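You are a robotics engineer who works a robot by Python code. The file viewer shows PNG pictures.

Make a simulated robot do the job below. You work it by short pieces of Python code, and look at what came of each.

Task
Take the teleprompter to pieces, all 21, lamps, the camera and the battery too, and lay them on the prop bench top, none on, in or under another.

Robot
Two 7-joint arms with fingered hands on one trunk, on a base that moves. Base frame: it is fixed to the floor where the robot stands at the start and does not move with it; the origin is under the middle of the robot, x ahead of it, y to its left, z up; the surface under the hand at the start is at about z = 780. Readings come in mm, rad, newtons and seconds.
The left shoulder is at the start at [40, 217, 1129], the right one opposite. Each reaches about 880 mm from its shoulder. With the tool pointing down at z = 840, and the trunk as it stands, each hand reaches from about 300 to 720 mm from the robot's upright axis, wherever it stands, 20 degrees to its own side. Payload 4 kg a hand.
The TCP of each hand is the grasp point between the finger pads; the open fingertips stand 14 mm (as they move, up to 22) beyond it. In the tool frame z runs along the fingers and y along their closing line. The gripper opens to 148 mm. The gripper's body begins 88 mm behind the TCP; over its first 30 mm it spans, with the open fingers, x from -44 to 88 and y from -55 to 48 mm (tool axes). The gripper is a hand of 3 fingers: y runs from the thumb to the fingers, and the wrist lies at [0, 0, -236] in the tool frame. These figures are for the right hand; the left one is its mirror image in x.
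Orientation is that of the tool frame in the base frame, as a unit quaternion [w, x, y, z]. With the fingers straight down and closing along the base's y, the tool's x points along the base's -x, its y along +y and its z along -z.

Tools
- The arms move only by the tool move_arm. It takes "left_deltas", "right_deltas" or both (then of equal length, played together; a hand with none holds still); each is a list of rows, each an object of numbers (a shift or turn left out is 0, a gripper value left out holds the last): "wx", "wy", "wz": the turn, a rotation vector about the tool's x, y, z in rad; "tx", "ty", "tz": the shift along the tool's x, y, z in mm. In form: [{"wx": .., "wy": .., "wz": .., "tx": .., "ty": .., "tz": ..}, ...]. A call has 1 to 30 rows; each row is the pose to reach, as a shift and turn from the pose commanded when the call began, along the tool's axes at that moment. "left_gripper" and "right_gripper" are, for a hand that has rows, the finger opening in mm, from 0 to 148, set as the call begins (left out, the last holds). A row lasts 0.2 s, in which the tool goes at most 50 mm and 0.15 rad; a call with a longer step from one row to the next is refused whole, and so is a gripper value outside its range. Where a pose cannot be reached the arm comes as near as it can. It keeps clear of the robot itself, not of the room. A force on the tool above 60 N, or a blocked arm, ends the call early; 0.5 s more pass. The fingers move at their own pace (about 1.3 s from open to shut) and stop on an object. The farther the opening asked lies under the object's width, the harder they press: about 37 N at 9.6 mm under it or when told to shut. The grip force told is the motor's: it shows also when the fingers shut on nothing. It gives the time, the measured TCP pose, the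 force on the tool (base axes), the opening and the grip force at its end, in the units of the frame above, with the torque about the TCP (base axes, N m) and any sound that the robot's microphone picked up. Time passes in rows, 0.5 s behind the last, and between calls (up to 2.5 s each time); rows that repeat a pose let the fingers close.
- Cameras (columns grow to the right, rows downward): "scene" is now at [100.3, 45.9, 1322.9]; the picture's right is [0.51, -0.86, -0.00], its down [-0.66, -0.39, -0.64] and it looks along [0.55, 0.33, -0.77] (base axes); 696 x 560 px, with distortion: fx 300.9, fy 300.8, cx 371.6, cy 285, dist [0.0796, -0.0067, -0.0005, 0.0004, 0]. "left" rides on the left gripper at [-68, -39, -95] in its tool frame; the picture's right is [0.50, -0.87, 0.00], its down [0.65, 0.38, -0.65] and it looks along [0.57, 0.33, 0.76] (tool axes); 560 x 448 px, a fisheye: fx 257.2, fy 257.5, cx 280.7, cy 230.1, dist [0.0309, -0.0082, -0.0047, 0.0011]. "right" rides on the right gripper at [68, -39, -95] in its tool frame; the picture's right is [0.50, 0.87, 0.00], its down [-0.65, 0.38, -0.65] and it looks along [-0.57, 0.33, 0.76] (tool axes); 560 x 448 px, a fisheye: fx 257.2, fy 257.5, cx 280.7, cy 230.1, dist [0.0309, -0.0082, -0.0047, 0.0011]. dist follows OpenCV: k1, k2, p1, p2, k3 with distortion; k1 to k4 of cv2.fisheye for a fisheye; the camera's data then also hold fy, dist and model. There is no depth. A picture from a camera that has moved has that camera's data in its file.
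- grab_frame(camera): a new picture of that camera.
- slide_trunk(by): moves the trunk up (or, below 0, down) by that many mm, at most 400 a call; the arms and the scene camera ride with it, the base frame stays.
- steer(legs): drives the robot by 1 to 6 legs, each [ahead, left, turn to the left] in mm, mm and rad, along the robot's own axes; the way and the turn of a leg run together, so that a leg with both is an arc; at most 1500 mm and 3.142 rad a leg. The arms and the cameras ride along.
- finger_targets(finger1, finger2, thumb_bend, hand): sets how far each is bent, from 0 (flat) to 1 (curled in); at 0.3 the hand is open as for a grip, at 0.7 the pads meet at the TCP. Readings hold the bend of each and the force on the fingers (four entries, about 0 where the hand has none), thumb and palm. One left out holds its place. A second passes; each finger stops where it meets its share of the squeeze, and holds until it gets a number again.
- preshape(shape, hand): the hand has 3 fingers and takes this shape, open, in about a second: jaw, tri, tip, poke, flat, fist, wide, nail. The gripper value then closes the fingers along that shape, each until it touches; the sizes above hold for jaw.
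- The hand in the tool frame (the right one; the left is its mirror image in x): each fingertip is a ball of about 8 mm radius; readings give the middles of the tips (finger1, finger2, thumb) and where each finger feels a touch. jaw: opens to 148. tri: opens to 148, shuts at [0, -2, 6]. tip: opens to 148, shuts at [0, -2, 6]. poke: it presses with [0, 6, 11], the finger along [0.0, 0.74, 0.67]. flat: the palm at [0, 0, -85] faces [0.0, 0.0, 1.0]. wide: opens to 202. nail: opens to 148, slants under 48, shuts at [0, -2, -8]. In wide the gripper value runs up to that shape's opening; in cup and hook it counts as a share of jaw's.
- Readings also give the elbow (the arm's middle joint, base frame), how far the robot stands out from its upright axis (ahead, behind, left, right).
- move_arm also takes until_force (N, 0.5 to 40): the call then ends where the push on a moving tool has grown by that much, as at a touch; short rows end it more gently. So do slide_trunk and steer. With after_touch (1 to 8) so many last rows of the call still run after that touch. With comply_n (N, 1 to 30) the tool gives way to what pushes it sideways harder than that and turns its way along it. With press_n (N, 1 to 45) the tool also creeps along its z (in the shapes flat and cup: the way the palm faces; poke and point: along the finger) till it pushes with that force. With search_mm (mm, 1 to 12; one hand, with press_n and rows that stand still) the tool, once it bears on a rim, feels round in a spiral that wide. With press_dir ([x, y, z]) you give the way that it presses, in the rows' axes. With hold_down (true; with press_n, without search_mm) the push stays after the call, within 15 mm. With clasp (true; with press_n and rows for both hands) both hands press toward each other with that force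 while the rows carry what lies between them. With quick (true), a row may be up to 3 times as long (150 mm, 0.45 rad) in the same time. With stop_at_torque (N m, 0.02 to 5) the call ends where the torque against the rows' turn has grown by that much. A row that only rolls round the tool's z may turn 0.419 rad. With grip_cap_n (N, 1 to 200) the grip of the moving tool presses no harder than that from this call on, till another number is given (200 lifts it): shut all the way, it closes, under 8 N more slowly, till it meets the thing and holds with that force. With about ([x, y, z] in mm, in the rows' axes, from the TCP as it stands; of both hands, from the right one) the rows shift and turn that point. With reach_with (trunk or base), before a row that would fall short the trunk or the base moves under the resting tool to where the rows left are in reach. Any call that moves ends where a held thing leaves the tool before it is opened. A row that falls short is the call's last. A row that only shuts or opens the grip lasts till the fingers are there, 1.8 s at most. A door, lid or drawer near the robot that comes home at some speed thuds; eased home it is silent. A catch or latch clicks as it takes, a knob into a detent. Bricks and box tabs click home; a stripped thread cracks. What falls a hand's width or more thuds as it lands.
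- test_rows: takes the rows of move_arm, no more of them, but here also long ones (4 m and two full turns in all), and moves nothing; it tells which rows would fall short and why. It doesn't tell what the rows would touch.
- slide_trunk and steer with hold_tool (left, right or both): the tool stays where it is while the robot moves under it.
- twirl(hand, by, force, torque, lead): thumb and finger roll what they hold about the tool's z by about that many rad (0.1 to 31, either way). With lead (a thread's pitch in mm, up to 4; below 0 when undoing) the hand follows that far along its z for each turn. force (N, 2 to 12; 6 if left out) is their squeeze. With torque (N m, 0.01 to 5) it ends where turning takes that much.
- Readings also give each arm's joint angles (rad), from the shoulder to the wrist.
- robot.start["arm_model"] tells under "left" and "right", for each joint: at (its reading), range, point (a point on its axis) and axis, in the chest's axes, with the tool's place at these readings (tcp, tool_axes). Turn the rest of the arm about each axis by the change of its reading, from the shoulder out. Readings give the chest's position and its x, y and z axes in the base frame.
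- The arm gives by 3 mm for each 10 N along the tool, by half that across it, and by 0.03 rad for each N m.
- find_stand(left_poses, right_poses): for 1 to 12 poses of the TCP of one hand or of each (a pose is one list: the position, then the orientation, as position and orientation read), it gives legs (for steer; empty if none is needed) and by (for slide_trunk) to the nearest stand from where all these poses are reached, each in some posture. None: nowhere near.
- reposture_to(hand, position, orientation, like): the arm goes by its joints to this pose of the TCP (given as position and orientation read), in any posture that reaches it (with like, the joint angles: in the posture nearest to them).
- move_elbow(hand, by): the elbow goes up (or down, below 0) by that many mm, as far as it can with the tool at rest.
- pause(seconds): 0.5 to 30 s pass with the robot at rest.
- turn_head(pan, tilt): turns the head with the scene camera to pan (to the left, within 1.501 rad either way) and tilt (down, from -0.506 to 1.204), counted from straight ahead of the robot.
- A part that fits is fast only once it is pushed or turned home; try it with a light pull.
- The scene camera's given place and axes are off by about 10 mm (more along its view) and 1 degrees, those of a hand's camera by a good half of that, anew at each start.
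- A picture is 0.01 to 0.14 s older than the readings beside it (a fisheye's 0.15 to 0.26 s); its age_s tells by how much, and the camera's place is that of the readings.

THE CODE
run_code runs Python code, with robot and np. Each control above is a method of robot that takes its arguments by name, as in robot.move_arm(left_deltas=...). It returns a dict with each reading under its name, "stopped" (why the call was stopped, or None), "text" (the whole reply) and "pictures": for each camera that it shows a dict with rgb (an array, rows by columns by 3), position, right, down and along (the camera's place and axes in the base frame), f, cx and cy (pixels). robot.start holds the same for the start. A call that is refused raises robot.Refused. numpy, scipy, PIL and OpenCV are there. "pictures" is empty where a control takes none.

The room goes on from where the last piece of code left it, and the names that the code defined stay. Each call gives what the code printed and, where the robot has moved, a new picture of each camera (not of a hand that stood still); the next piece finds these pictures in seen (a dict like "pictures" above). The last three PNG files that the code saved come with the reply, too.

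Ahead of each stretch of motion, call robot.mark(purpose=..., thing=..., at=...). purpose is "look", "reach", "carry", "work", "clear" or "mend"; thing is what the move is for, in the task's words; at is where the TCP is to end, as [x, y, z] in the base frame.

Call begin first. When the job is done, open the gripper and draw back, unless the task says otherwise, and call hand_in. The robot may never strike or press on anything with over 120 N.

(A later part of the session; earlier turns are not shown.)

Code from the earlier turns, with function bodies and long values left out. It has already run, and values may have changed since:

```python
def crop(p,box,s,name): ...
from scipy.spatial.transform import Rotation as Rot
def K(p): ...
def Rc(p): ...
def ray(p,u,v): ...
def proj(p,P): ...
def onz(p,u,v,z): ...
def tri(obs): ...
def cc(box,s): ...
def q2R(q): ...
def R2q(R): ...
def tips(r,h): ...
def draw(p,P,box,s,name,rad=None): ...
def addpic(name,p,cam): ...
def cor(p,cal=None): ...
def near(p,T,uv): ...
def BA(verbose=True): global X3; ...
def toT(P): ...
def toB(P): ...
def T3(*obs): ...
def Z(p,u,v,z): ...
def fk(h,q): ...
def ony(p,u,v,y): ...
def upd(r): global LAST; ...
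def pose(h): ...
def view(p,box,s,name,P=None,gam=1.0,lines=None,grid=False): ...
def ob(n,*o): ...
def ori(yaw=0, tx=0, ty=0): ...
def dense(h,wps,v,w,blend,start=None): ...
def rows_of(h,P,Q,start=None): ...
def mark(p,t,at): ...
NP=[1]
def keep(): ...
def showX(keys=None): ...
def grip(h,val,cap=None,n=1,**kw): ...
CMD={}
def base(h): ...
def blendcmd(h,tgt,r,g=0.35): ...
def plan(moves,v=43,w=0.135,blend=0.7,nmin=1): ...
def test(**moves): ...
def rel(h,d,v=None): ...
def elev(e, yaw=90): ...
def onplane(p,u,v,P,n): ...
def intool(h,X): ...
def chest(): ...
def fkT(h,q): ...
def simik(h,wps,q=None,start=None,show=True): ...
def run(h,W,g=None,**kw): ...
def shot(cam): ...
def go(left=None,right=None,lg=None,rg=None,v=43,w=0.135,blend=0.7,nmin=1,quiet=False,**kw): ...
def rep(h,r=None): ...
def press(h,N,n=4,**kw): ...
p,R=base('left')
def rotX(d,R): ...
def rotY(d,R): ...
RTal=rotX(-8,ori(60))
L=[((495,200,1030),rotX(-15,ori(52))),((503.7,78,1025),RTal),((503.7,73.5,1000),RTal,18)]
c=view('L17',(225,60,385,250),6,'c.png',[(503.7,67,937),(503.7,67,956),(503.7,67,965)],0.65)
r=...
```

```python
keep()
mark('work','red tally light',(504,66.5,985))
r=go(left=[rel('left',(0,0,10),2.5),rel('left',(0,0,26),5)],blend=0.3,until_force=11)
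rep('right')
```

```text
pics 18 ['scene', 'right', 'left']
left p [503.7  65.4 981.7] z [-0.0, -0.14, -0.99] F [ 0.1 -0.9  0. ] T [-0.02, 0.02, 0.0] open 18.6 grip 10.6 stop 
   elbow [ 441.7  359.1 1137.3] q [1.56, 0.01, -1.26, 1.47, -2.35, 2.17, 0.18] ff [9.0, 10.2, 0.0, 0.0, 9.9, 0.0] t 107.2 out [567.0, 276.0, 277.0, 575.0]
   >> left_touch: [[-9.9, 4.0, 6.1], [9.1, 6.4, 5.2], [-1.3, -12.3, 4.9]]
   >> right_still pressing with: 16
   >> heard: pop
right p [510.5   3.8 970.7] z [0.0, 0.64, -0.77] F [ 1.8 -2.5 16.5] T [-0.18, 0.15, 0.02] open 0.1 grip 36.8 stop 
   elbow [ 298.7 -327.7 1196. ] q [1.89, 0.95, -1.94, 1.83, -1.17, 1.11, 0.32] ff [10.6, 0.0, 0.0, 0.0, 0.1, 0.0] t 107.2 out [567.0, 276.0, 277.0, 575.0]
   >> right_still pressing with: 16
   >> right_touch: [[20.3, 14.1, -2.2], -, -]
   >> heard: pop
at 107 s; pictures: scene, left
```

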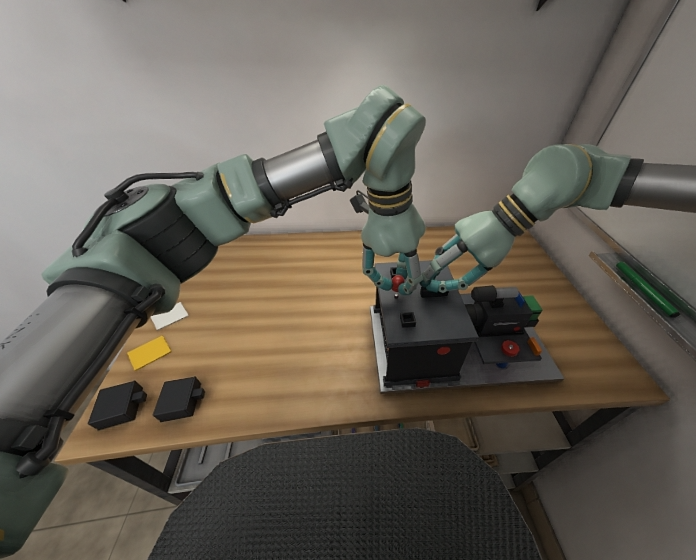

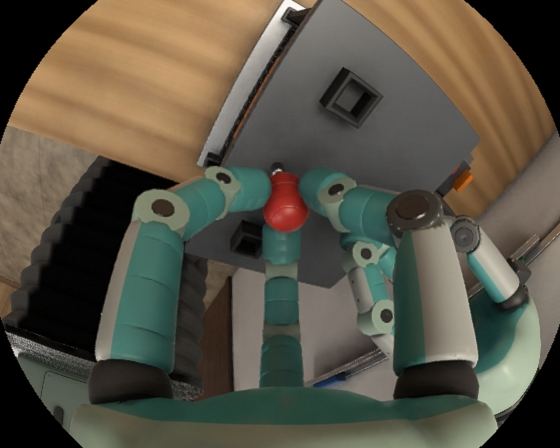

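```python
keep(); shot('right')
c=view('L19',(235,130,345,250),8,'c.png',None,0.65)
a=view('S19',(365,245,465,335),10,'a.png',None,0.65)
b=view('R19',(200,120,400,320),5,'b.png',None,0.6)
```

```text
pics 19 ['scene', 'right', 'left']
at 107 s; pictures: c.png, a.png, b.png
```

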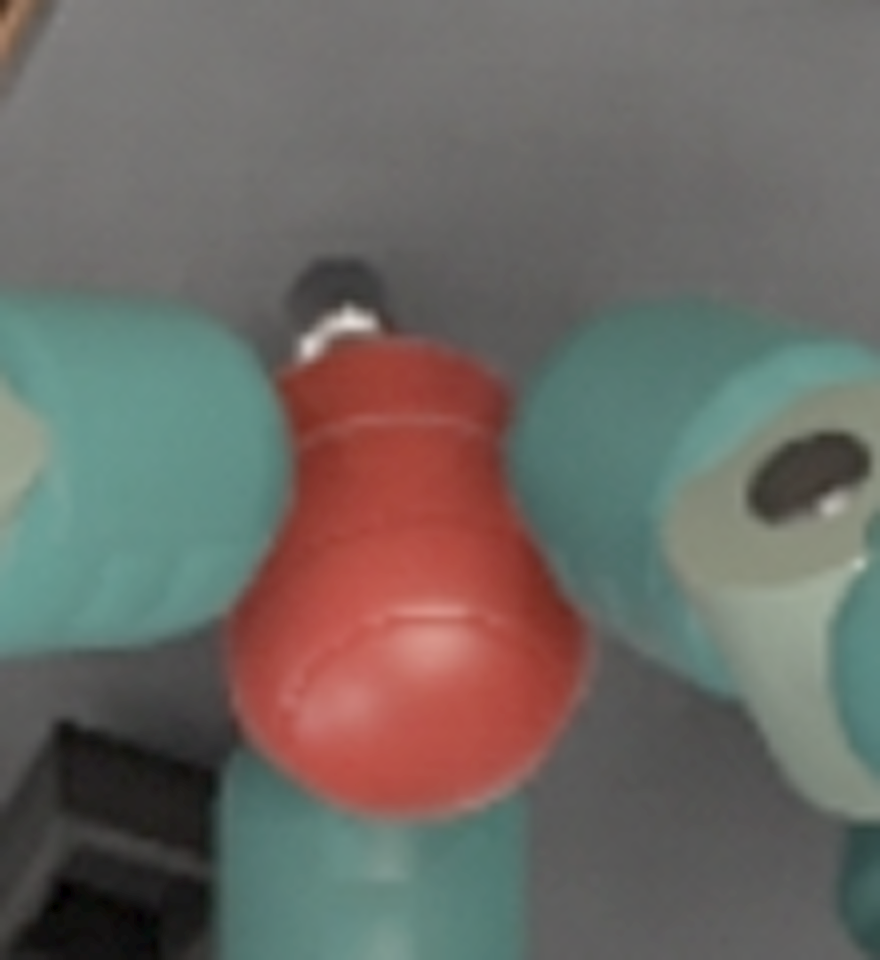

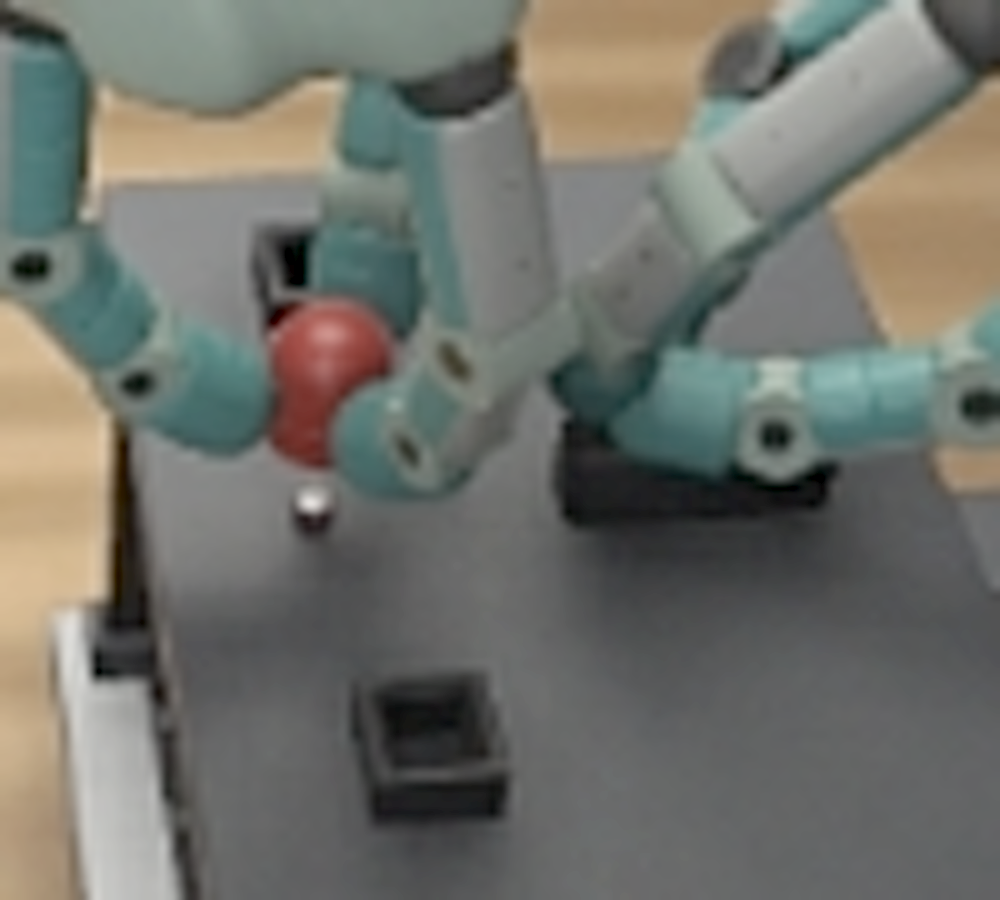

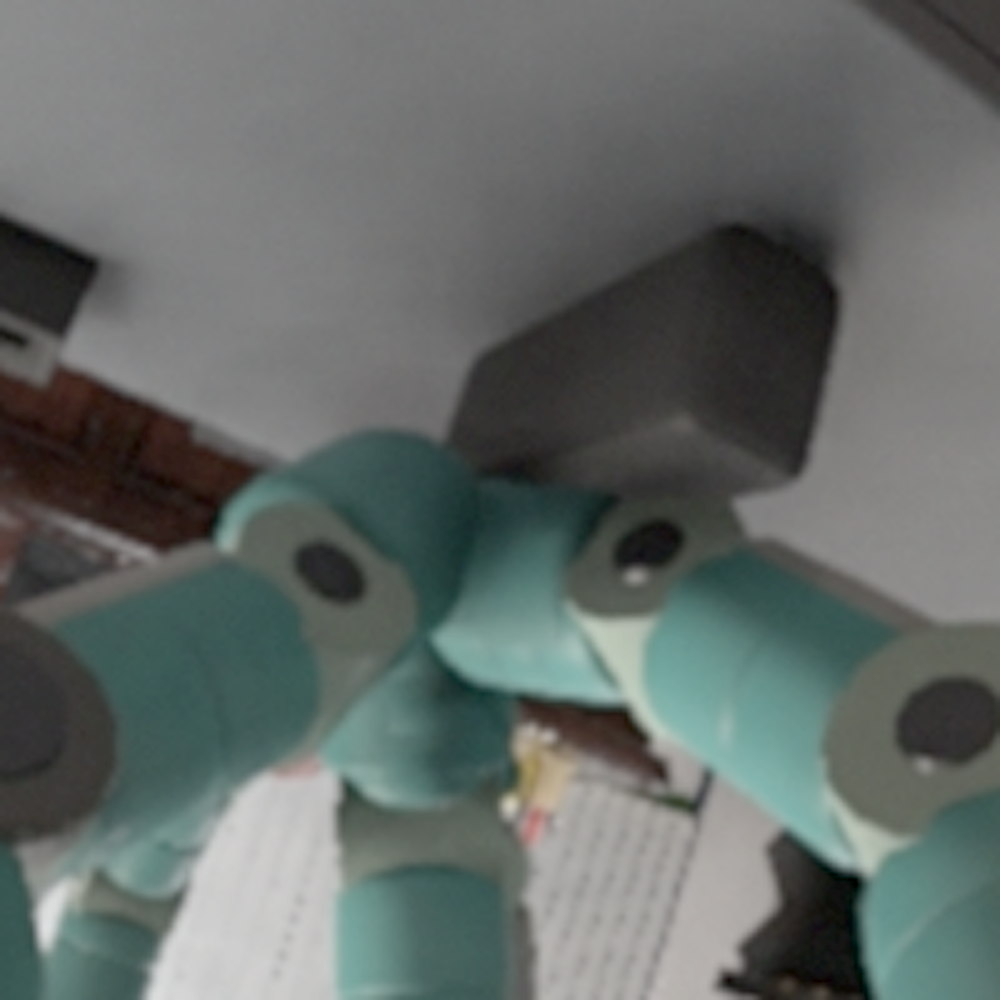

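```python
CMD['right']=(np.array([510,5,971.]),base('right')[1])
RT2=Rot.from_euler('z',0,degrees=True).as_matrix()@RTal
L=[((503.7,80,1005),RTal,15),((502,200,1000),RT2),((500,440,880),RT2),((500,455,822),RT2,25)]
Rr=[((509,0,985),ori(90,0,-40),5),((503,-8,1000),ori(90,0,-20)),((500,0,985),ori(90))]
simik('left',L);simik('right',Rr); r=test(left=L,right=Rr)
mark('carry','red tally light',(500,455,802))
r=go(left=L,right=Rr,rg=34)
r=go(left=[((500,455,808),RT2,7),((500,455,795),RT2,2.5)],blend=0.3,until_force=2.5)
```

```text
err 0.0 q [1.16, 0.98, -1.23, 1.83, -2.27, 1.84, -0.29] margin [1.38, 0.41, 1.31, 0.6, 0.51, 0.65, 2.72] elbow [ 288.4  670.2 1048.2] minY 358 minZ 1048
err 0.0 q [2.19, 0.54, -2.18, 1.85, -1.52, 1.44, 0.64] margin [0.77, 0.94, 0.39, 0.66, 1.34, 1.42, 2.36] elbow [ 346.2 -217.8 1304.1] minY -330 minZ 1190
16 rows: ['every row is in reach']
  !! off target right [-0.6  1.7 -8.8]
left p [499.6 454.5 823. ] z [0.0, -0.13, -0.99] F [ 0.2  0.2 -0.6] T [0.04, -0.0, 0.0] open 18.9 grip 10.4 stop 
   elbow [ 288.   671.  1045.2] q [1.14, 0.98, -1.21, 1.87, -2.3, 1.87, -0.28] ff [8.2, 10.5, 0.0, 0.0, 10.3, 0.0] t 111.7 out [560.0, 276.0, 580.0, 463.0]
   >> left_touch: [[-9.3, 4.5, 6.5], [10.8, 4.2, 5.4], [-0.3, -12.1, 4.9]]
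right p [499.4   1.7 976.2] z [-0.0, -0.01, -1.0] F [ 0.3  0.2 -0.3] T [0.01, 0.01, 0.0] open 34.9 grip 0.1 stop 
   elbow [ 347.5 -220.3 1300.2] q [2.18, 0.56, -2.18, 1.88, -1.55, 1.43, 0.67] ff [0.0, 0.1, 0.0, 0.0, 0.0, 0.0] t 111.7 out [560.0, 276.0, 580.0, 463.0]
left p [500.4 456.  798.4] z [-0.0, -0.13, -0.99] F [-0.2 -1.   0.1] T [0.05, 0.03, -0.04] open 19.0 grip 12.8 stop stopped in row 9 (left hand): the force on the tool changed by as much as was asked; the commanded pose now li
   elbow [ 288.2  672.9 1032.8] q [1.1, 0.97, -1.21, 1.84, -2.31, 1.81, -0.27] ff [10.3, 11.5, 0.0, 0.1, 11.5, 0.0] t 114.2 out [561.0, 276.0, 578.0, 463.0]
   >> left_touch: [[-8.7, 4.4, 6.4], [9.3, 5.6, 5.4], [0.2, -12.4, 5.0]]
at 114 s; pictures: scene, right, left
```

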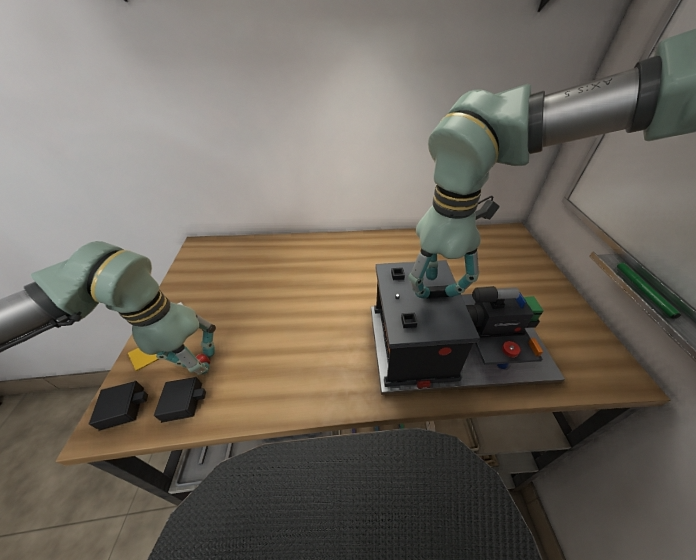

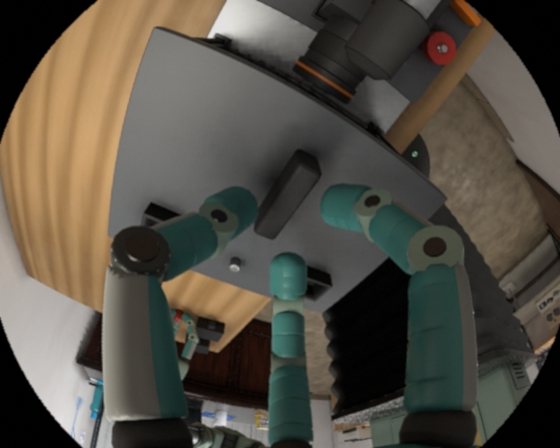

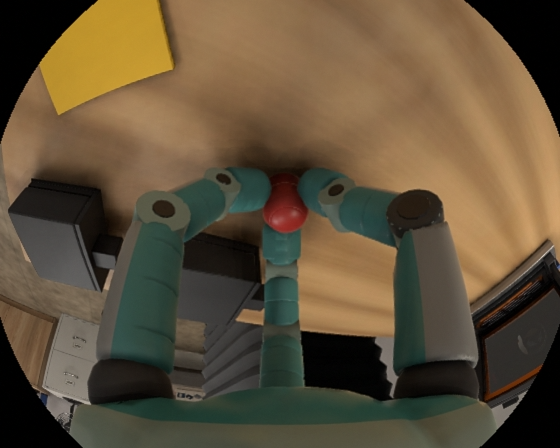

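```python
keep()
CMD['right']=(pose('right')[0],ori(90))
print('handle ends',Z('R20',265,236,956),Z('R20',310,160,956))
p,R=base('left')
mark('clear','red tally light',p+[0,0,50])
r=go(left=[(p,R),(p+[0,0,0.5],R,0.3),(p+[0,0,45],R,15)],lg=42,blend=0.3,quiet=True)
mark('reach','lid handle',(500,0,954))
L=[((480,430,930),rotX(-15,ori(60))),((470,400,1000),rotX(-25,ori(60)))]
r=go(left=L,right=[((500,0,954),ori(90),7)],blend=0.6)
r=grip('right',0,cap=30,n=4)
```

```text
pics 20 ['scene', 'right', 'left']
handle ends [503.4  19.6 956. ] [506.8 -31.4 956. ]
left p [ 470.5  398.6 1001.5] z [0.0, -0.42, -0.91] F [ 0.5 -0.6  0.2] T [0.0, -0.03, 0.0] open 42.7 grip 0.0 stop 
   elbow [ 288.3  681.1 1097.9] q [1.35, 1.01, -0.96, 1.96, -1.94, 2.02, -0.2] ff [0.1, 0.0, 0.1, 0.0, 0.0, 0.0] t 118.6 out [534.0, 276.0, 592.0, 464.0]
right p [500.5  -0.1 954. ] z [-0.0, -0.01, -1.0] F [-1.3  0.5  2.3] T [-0.0, 0.03, 0.02] open 35.6 grip 0.0 stop 
   elbow [ 355.7 -217.7 1288. ] q [2.14, 0.56, -2.19, 1.9, -1.58, 1.39, 0.71] ff [0.0, 0.7, 0.0, 0.0, 0.8, 0.1] t 118.6 out [534.0, 276.0, 592.0, 464.0]
   >> right_touch: [-, [-22.6, 8.2, 15.3], [-3.4, -27.0, 15.0]]
right p [499.1   1.  956.3] z [-0.0, 0.0, -1.0] F [-0.9  1.3  3. ] T [0.12, 0.08, 0.02] open 17.2 grip 0.0 stop 
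   elbow [ 354.8 -219.5 1286.9] q [2.14, 0.56, -2.18, 1.9, -1.57, 1.39, 0.71] ff [0.0, 7.9, 0.1, 0.1, 0.7, 0.0] t 120.1 out [529.0, 276.0, 592.0, 463.0]
   >> right_touch: [-, [-14.3, 5.6, 14.5], [0.4, -12.5, 6.0]]
   tips [[16.6, 9.5, 6.4], [-14.1, 7.3, 7.6], [-0.2, -18.8, 6.1]]
at 120 s; pictures: scene, right, left
```

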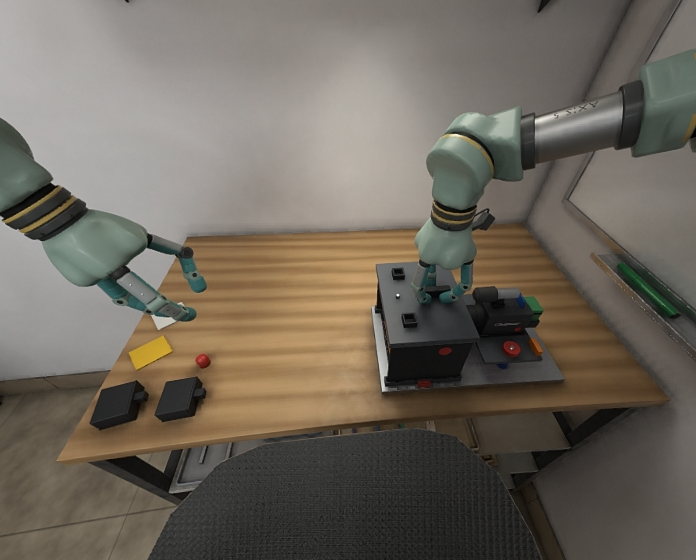

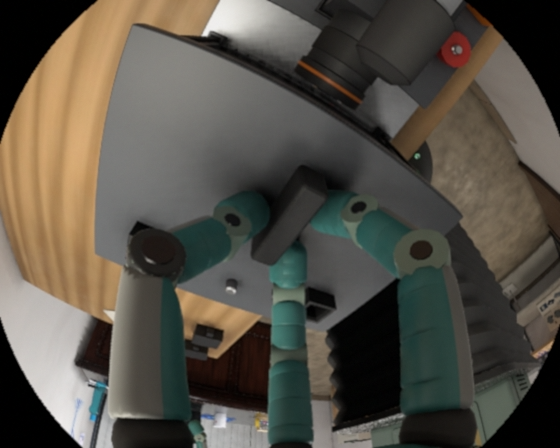

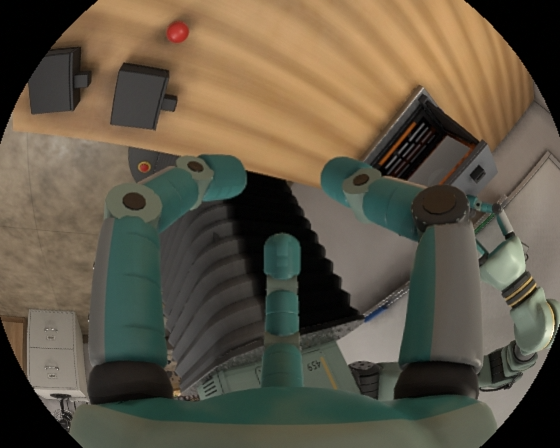

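```python
keep()
mark('reach','lid handle',(500.5,0,957))
r=go(right=[rel('right',(0.5,0,3),2)],blend=0.2,nmin=5,rg=0)
print(r['right_fingertips'])
c=view('L21',(350,70,520,220),7,'c.png',None,0.6)
```

```text
pics 21 ['scene', 'right', 'left']
right p [499.6   0.9 954. ] z [-0.0, -0.0, -1.0] F [-2.1  6.6 -6.7] T [0.09, -0.03, 0.02] open 15.6 grip 29.7 stop 
   elbow [ 351.5 -222.7 1288.4] q [2.14, 0.56, -2.18, 1.9, -1.58, 1.39, 0.71] ff [22.9, 25.5, 0.1, 0.0, 28.3, 0.1] t 121.2 out [530.0, 276.0, 593.0, 463.0]
   >> right_touch: [[5.1, 5.1, 3.9], [-0.9, 3.7, 3.7], [0.0, -12.2, 5.5]]
[[6.3, 6.8, 1.0], [-4.2, 7.1, 4.8], [0.1, -15.4, 5.2]]
at 121 s; pictures: scene, c.png
```

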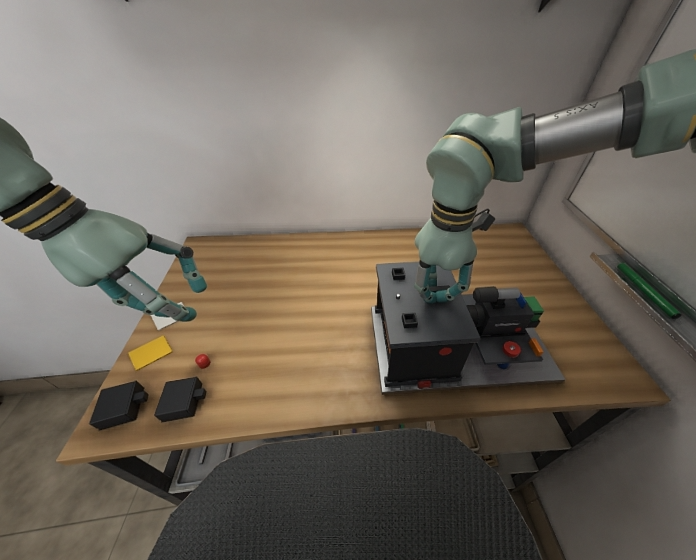

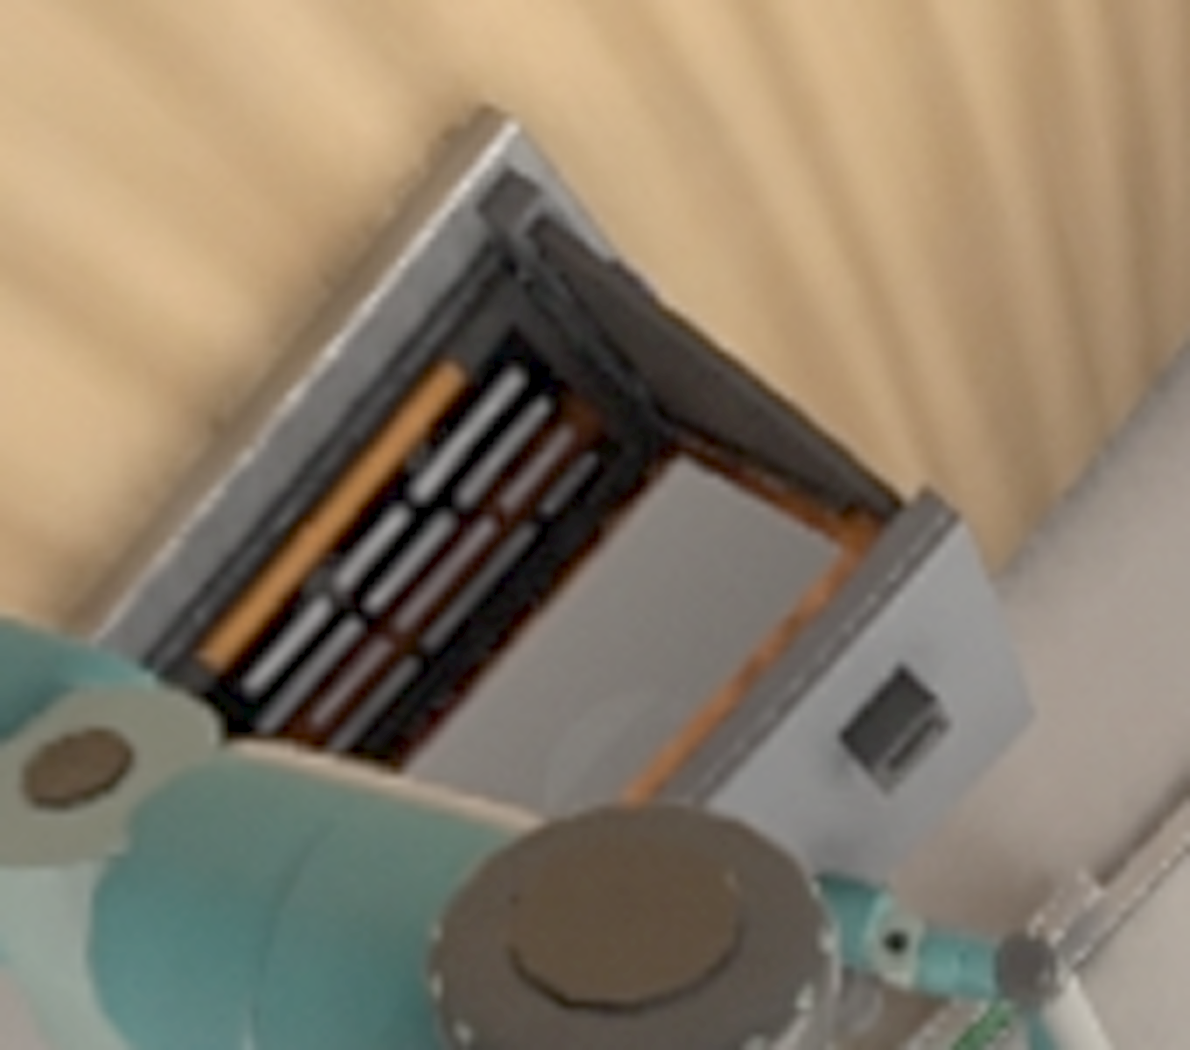

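```python
print(base('right')[0])
mark('work','hood lid',(500,2,975))
r=go(right=[rel('right',(-0.5,2,1),2),rel('right',(-0.5,2,16),2.5)],blend=0.3,until_force=15)
print(r['right_fingertips'])
NP[0]+=1; n=shot('left'); c=view(n,(350,70,520,220),7,'c.png',None,0.6)
```

```text
[500.6  -0.  957. ]
right p [500.1   1.1 973.6] z [-0.0, -0.01, -1.0] F [-1.1 -0.3 -1.3] T [-0.03, 0.02, 0.03] open 15.6 grip 29.8 stop 
   elbow [ 348.2 -216.7 1300.8] q [2.17, 0.56, -2.17, 1.88, -1.55, 1.43, 0.68] ff [0.1, 28.2, 0.1, 0.1, 29.6, 0.0] t 123.7 out [530.0, 276.0, 592.0, 463.0]
   >> right_touch: [-, [-0.7, 5.1, 3.4], [0.2, -12.1, 5.6]]
   >> heard: pop
[[6.3, 6.8, 1.0], [-3.4, 6.1, 5.2], [0.1, -15.4, 5.2]]
at 124 s; pictures: scene, right, c.png
```

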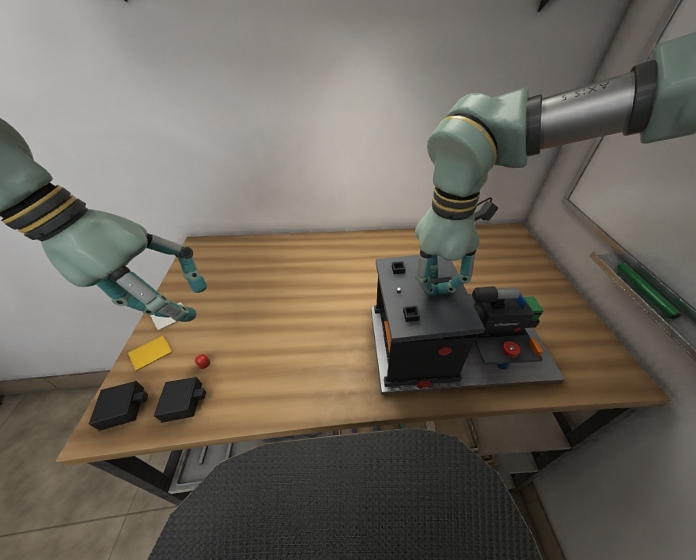

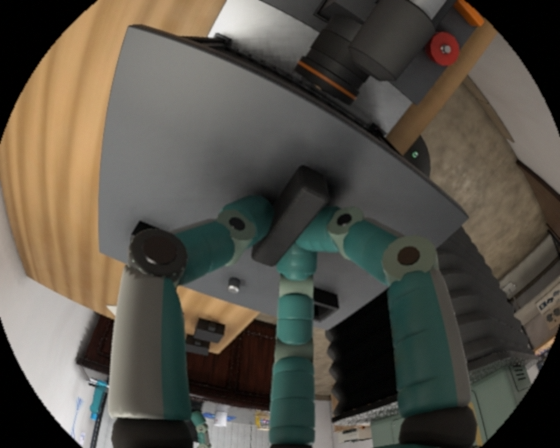

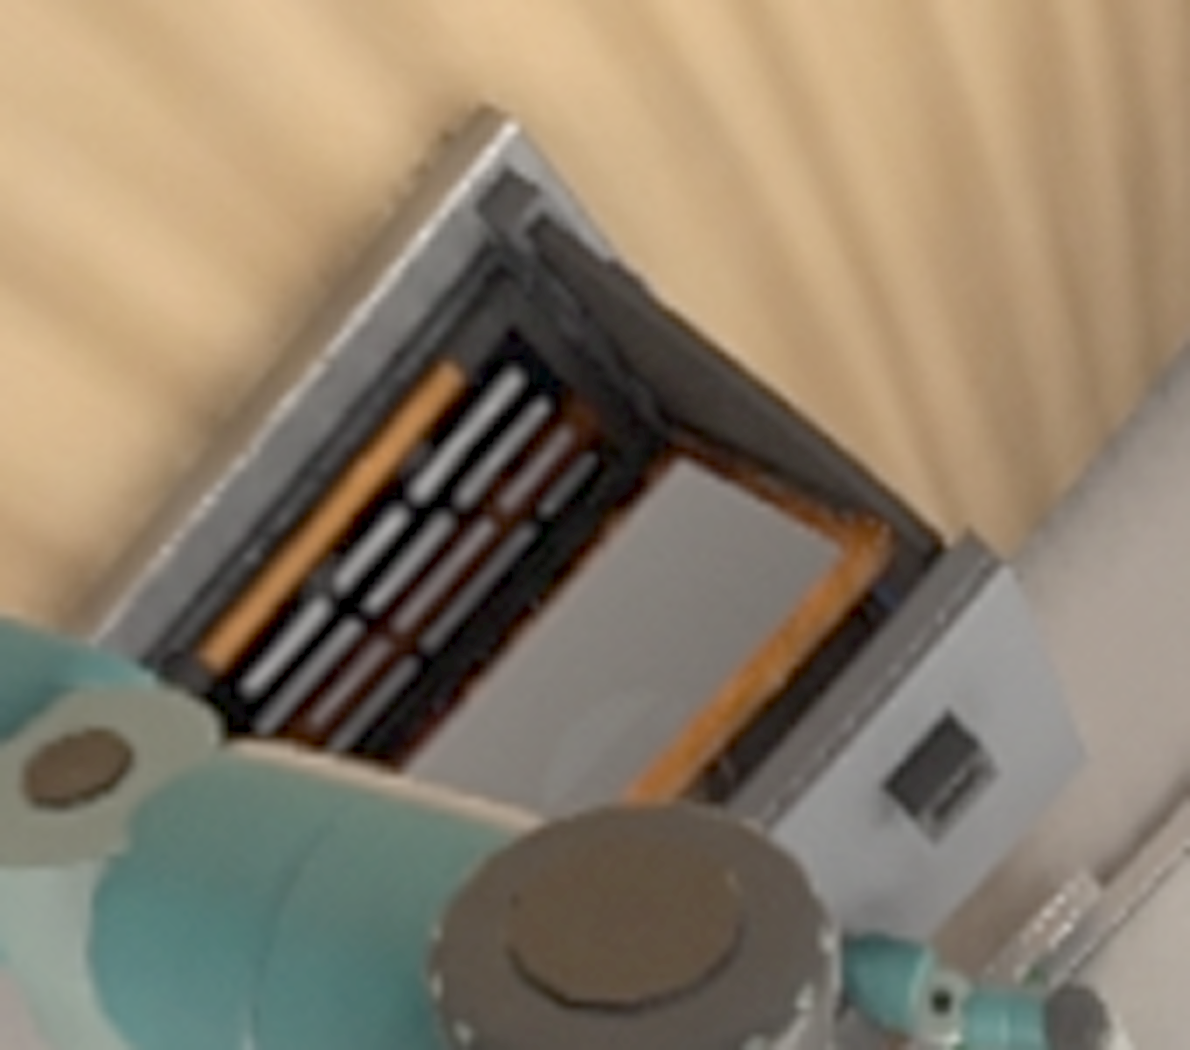

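```python
Rr=[((505,0,1003),ori(88),18),((668,-115,1000),ori(5)),((685,-130,950),ori(0)),((685,-130,822),ori(0),30)]
q,e,m,el=simik('right',Rr)
mark('carry','hood lid',(685,-130,805))
r=run('right',Rr)
r=go(right=[((685,-130,811),ori(0),7),((685,-130,797),ori(0),2.5)],blend=0.3,until_force=3)
```

```text
err 0.0 q [1.66, 0.38, -2.27, 0.75, -1.41, 1.43, 1.39] margin [0.76, 0.78, 0.25, 0.65, 1.31, 1.17, 1.62] elbow [ 420.7 -164.3 1141.5] minY -217 minZ 1142
21 rows: ['every row is in reach']
right p [ 684.4 -130.4  820.4] z [-0.0, 0.0, -1.0] F [-0.2  0.2 -1.3] T [0.03, 0.03, -0.01] open 15.5 grip 30.0 stop 
   elbow [ 415.8 -176.7 1137.8] q [1.64, 0.43, -2.14, 0.8, -1.56, 1.47, 1.42] ff [0.0, 31.0, 0.0, 0.0, 30.0, 0.1] t 129.0 out [703.0, 276.0, 592.0, 419.0]
   >> right_touch: [-, [-1.4, 3.8, 4.0], [1.2, -11.9, 5.4]]
right p [ 685.2 -130.8  806.5] z [-0.0, -0.0, -1.0] F [-1.3  0.4 -0.8] T [-0.03, -0.02, -0.01] open 15.5 grip 30.3 stop stopped in row 7 (right hand): the force on the tool changed by as much as was asked; the commanded pose now l
   elbow [ 414.2 -174.1 1129.3] q [1.61, 0.42, -2.13, 0.78, -1.56, 1.45, 1.42] ff [0.0, 32.6, 0.0, 0.1, 30.9, 0.1] t 130.8 out [704.0, 276.0, 592.0, 416.0]
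   >> right_touch: [-, [-1.1, 3.2, 3.6], [-0.8, -11.5, 5.2]]
at 131 s; pictures: scene, right
```

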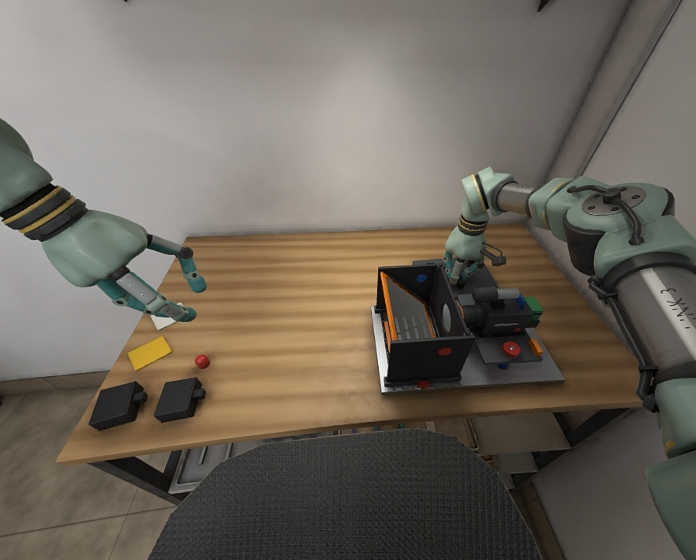

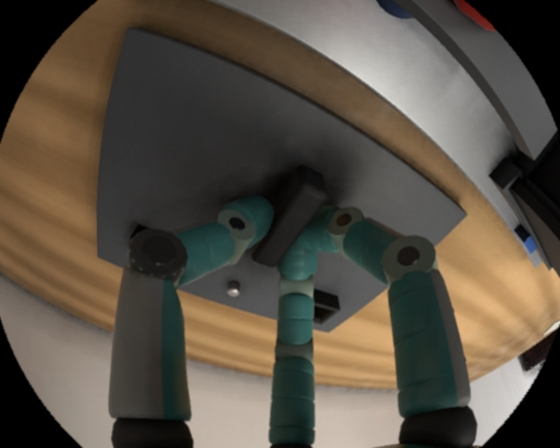

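```python
keep(); shot('left'); print(NP)
a=view('S23',(365,250,485,400),8,'a.png',None,0.55)
c=view('L23',(350,70,520,220),7,'c.png',None,0.55)
b=view('R23',(360,0,560,280),4,'b.png',None,0.55)
```

```text
pics 23 ['scene', 'right', 'left']
[23]
at 131 s; pictures: a.png, c.png, b.png
```

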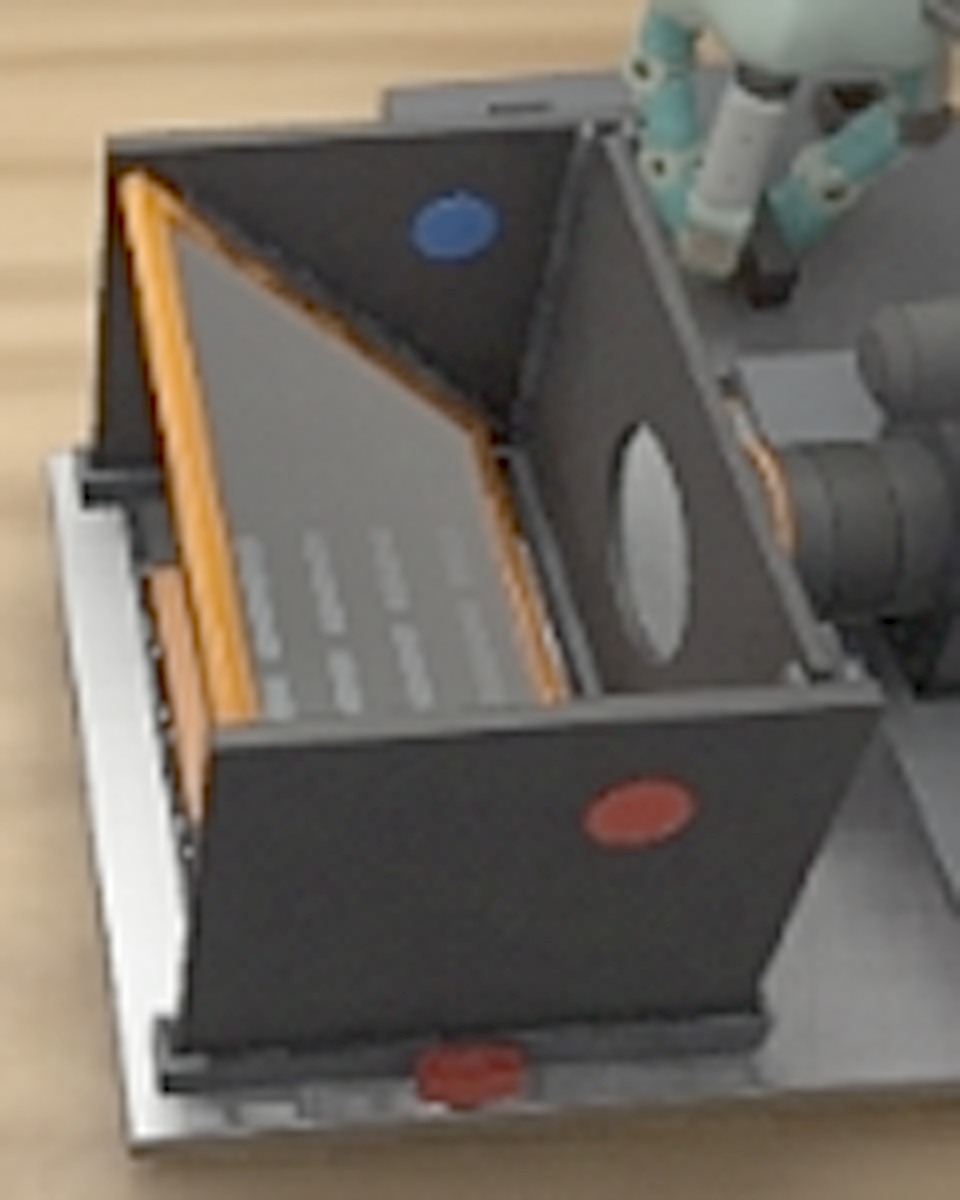

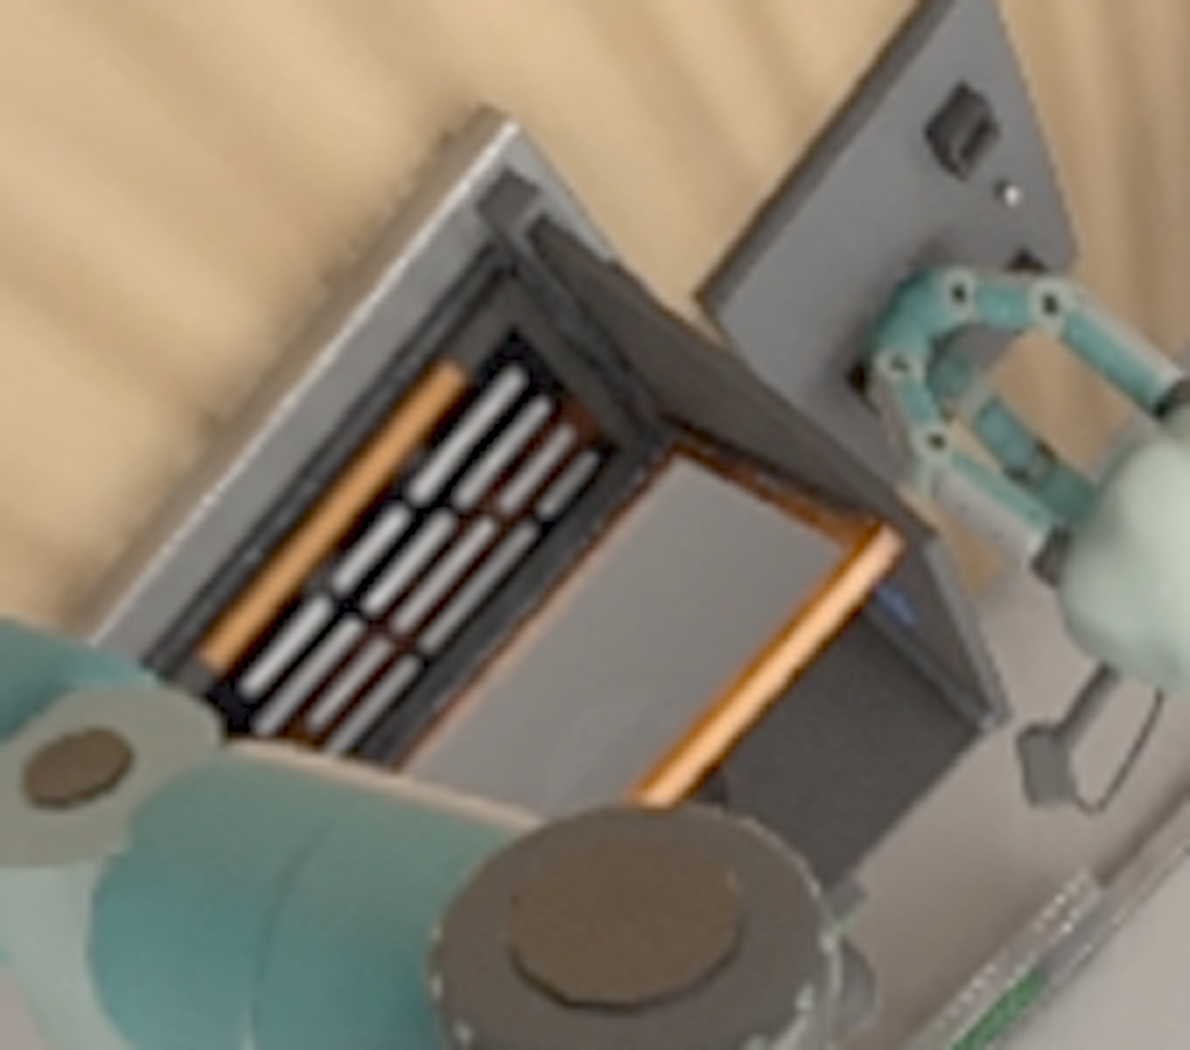

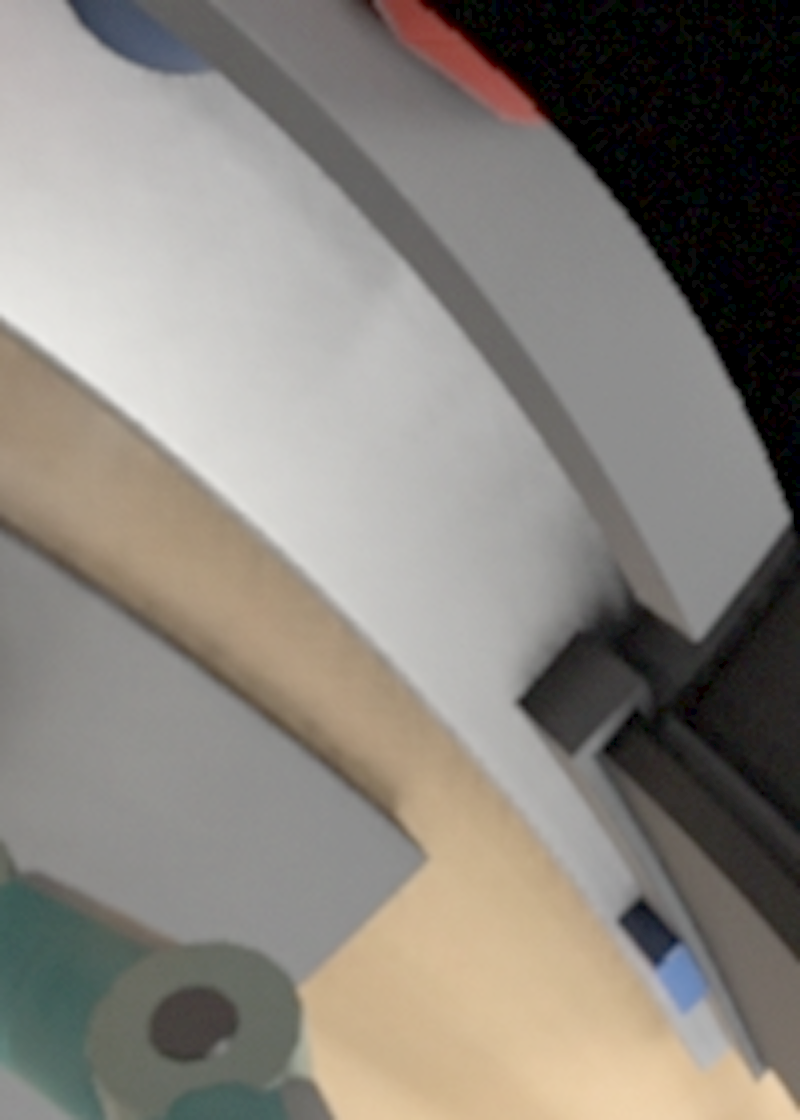

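```python
print('bar far end',T3(('S23',*a(133,178)),('L23',*c(893,537))))
print('pane top far',T3(('S23',*a(175,232)),('L23',*c(842,548))))
print('pane bot far',T3(('S23',*a(470,430)),('L23',*c(682,458))))
print('wall front top',T3(('S23',*a(108,143)),('L23',*c(927,537))))
print('wall rear top',T3(('S23',*a(632,125)),('L23',*c(1005,720))))
print('tab bar far',T3(('S23',*a(160,568)),('L23',*c(457,368))))
print('back wall top',Z('S23',*a(610,140),935),Z('S23',*a(825,670),935))
print('near wall top',Z('S23',*a(215,737),935),Z('S23',*a(878,692),935))
print('slot far front',T3(('S23',*a(82,458)),('L23',*c(533,188))))
c6=cc((395,150),8); c13=cc((370,0),8)
for n,p,f,uvs in (('top far','L6',c6,[(582,285)]),('bot far','L6',c6,[(280,290)]),('top near','L6',c6,[(612,840)]),('top near','L13',c13,[(893,492)]),('bot near','L13',c13,[(513,503)])):
    print(n,[onplane(p,*f(*uvs[0]),(x,0,0),(1,0,0)) for x in ((580,) if 'far' in n else (427,))])
```

```text
bar far end (array([590.6,  83.6, 925. ]), [0.5, 0.5])
pane top far (array([582.1,  73.1, 913.4]), [0.9, 0.9])
pane bot far (array([583.1, -17.8, 823.9]), [0.1, 0.1])
wall front top (array([594.9,  89.9, 933.3]), [0.2, 0.2])
wall rear top (array([593.4, -47.4, 932.9]), [1.8, 1.8])
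tab bar far (array([554.4,  75.3, 808. ]), [0.8, 0.8])
back wall top [583.3 -38.3 935. ] [418.1 -39.  935. ]
near wall top [412.4  89.8 935. ] [411.9 -48.  935. ]
slot far front (array([600.9,  92.1, 803.5]), [1.1, 1.1])
top far [array([580. ,  53.1, 917.2])]
bot far [array([580. , -46.2, 819.9])]
top near [array([427. ,  75.7, 915.8])]
top near [array([427. ,  84.4, 915.3])]
bot near [array([427. , -11.8, 822.8])]
at 131 s; pictures: none, as the robot has not moved
```

```python
p,R=base('right')
mark('clear','hood lid',p+[0,0,45])
r=go(right=[(p,R),(p+[0,0,0.5],R,0.3),(p+[0,0,40],R,15)],rg=40,blend=0.3,quiet=True)
RG=ori(0,45); s45=np.array([0,.7071,.7071]); n45=RG[:,1]
G0=np.array([504,80,921.])+n45*3.5
L=[(G0+s45*100+[0,20,0],RG),(G0+s45*45,RG,25)]
Rr=[((675,-140,930),ori(5)),((600,-205,990),ori(70))]
simik('left',L);simik('right',Rr); r=test(left=L,right=Rr)
mark('reach','beam-splitter glass',L[-1][0])
r=go(left=L,right=Rr,lg=40)
```

```text
err 0.0 q [1.16, 0.44, -1.03, 1.85, -2.05, 1.49, -0.74] margin [1.62, 0.84, 1.54, 0.52, 0.81, 0.85, 2.22] elbow [ 396.1  514.8 1008.6] minY 515 minZ 1009
err 0.0 q [2.09, 0.73, -2.25, 1.26, -1.63, 1.7, 0.19] margin [0.88, 0.82, 0.32, 0.75, 1.24, 1.17, 1.61] elbow [ 331.4 -275.5 1255.8] minY -275 minZ 1150
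14 rows: ['every row is in reach']
left p [504.  113.9 951.4] z [0.0, -0.71, -0.71] F [-0.6 -0.5 -0.3] T [0.02, 0.06, 0.03] open 41.7 grip 0.2 stop 
   elbow [ 395.4  515.2 1008.7] q [1.17, 0.44, -1.03, 1.87, -2.06, 1.48, -0.71] ff [0.0, 0.1, 0.0, 0.1, 0.0, 0.1] t 137.7 out [638.0, 276.0, 420.0, 526.0]
right p [ 602.1 -205.6  990.4] z [-0.0, 0.0, -1.0] F [ 0.1 -0.1 -0.7] T [0.0, 0.0, 0.0] open 38.5 grip 0.2 stop 
   elbow [ 328.1 -280.2 1253. ] q [2.08, 0.75, -2.2, 1.27, -1.67, 1.73, 0.19] ff [0.0, 0.1, 0.0, 0.0, 0.1, 0.0] t 137.7 out [638.0, 276.0, 420.0, 526.0]
at 138 s; pictures: scene, right, left
```

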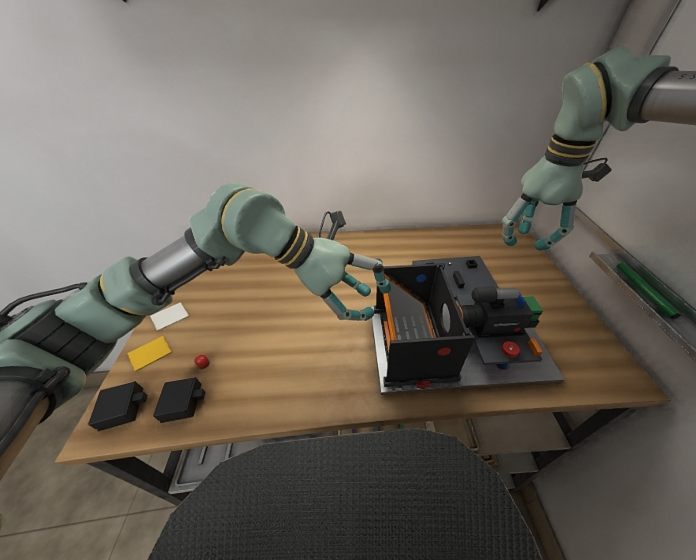

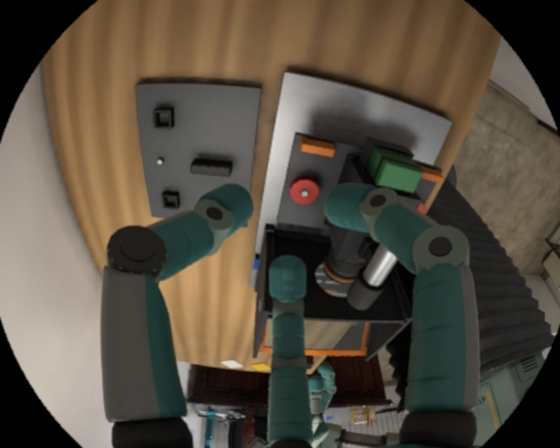

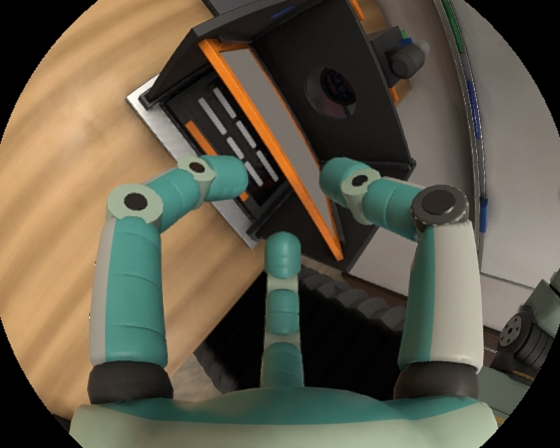

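```python
keep()
pts_=[(590.6,83.6,925),(417,83.6,925),(582.1,73.1,913.4),(583.1,-17.8,823.9),(594.9,89.9,933.3),(412.4,89.8,934),(583.3,-38.3,934),(418.1,-39,934),(554.4,75.3,808)]
c=view('L24',(115,0,290,170),7,'c.png',pts_,0.55)
a=view('L24',(235,130,425,290),7,'a.png',pts_,0.55)
b=view('R24',(245,60,465,370),4,'b.png',pts_,0.55)
```

```text
pics 24 ['scene', 'right', 'left']
at 138 s; pictures: c.png, a.png, b.png
```

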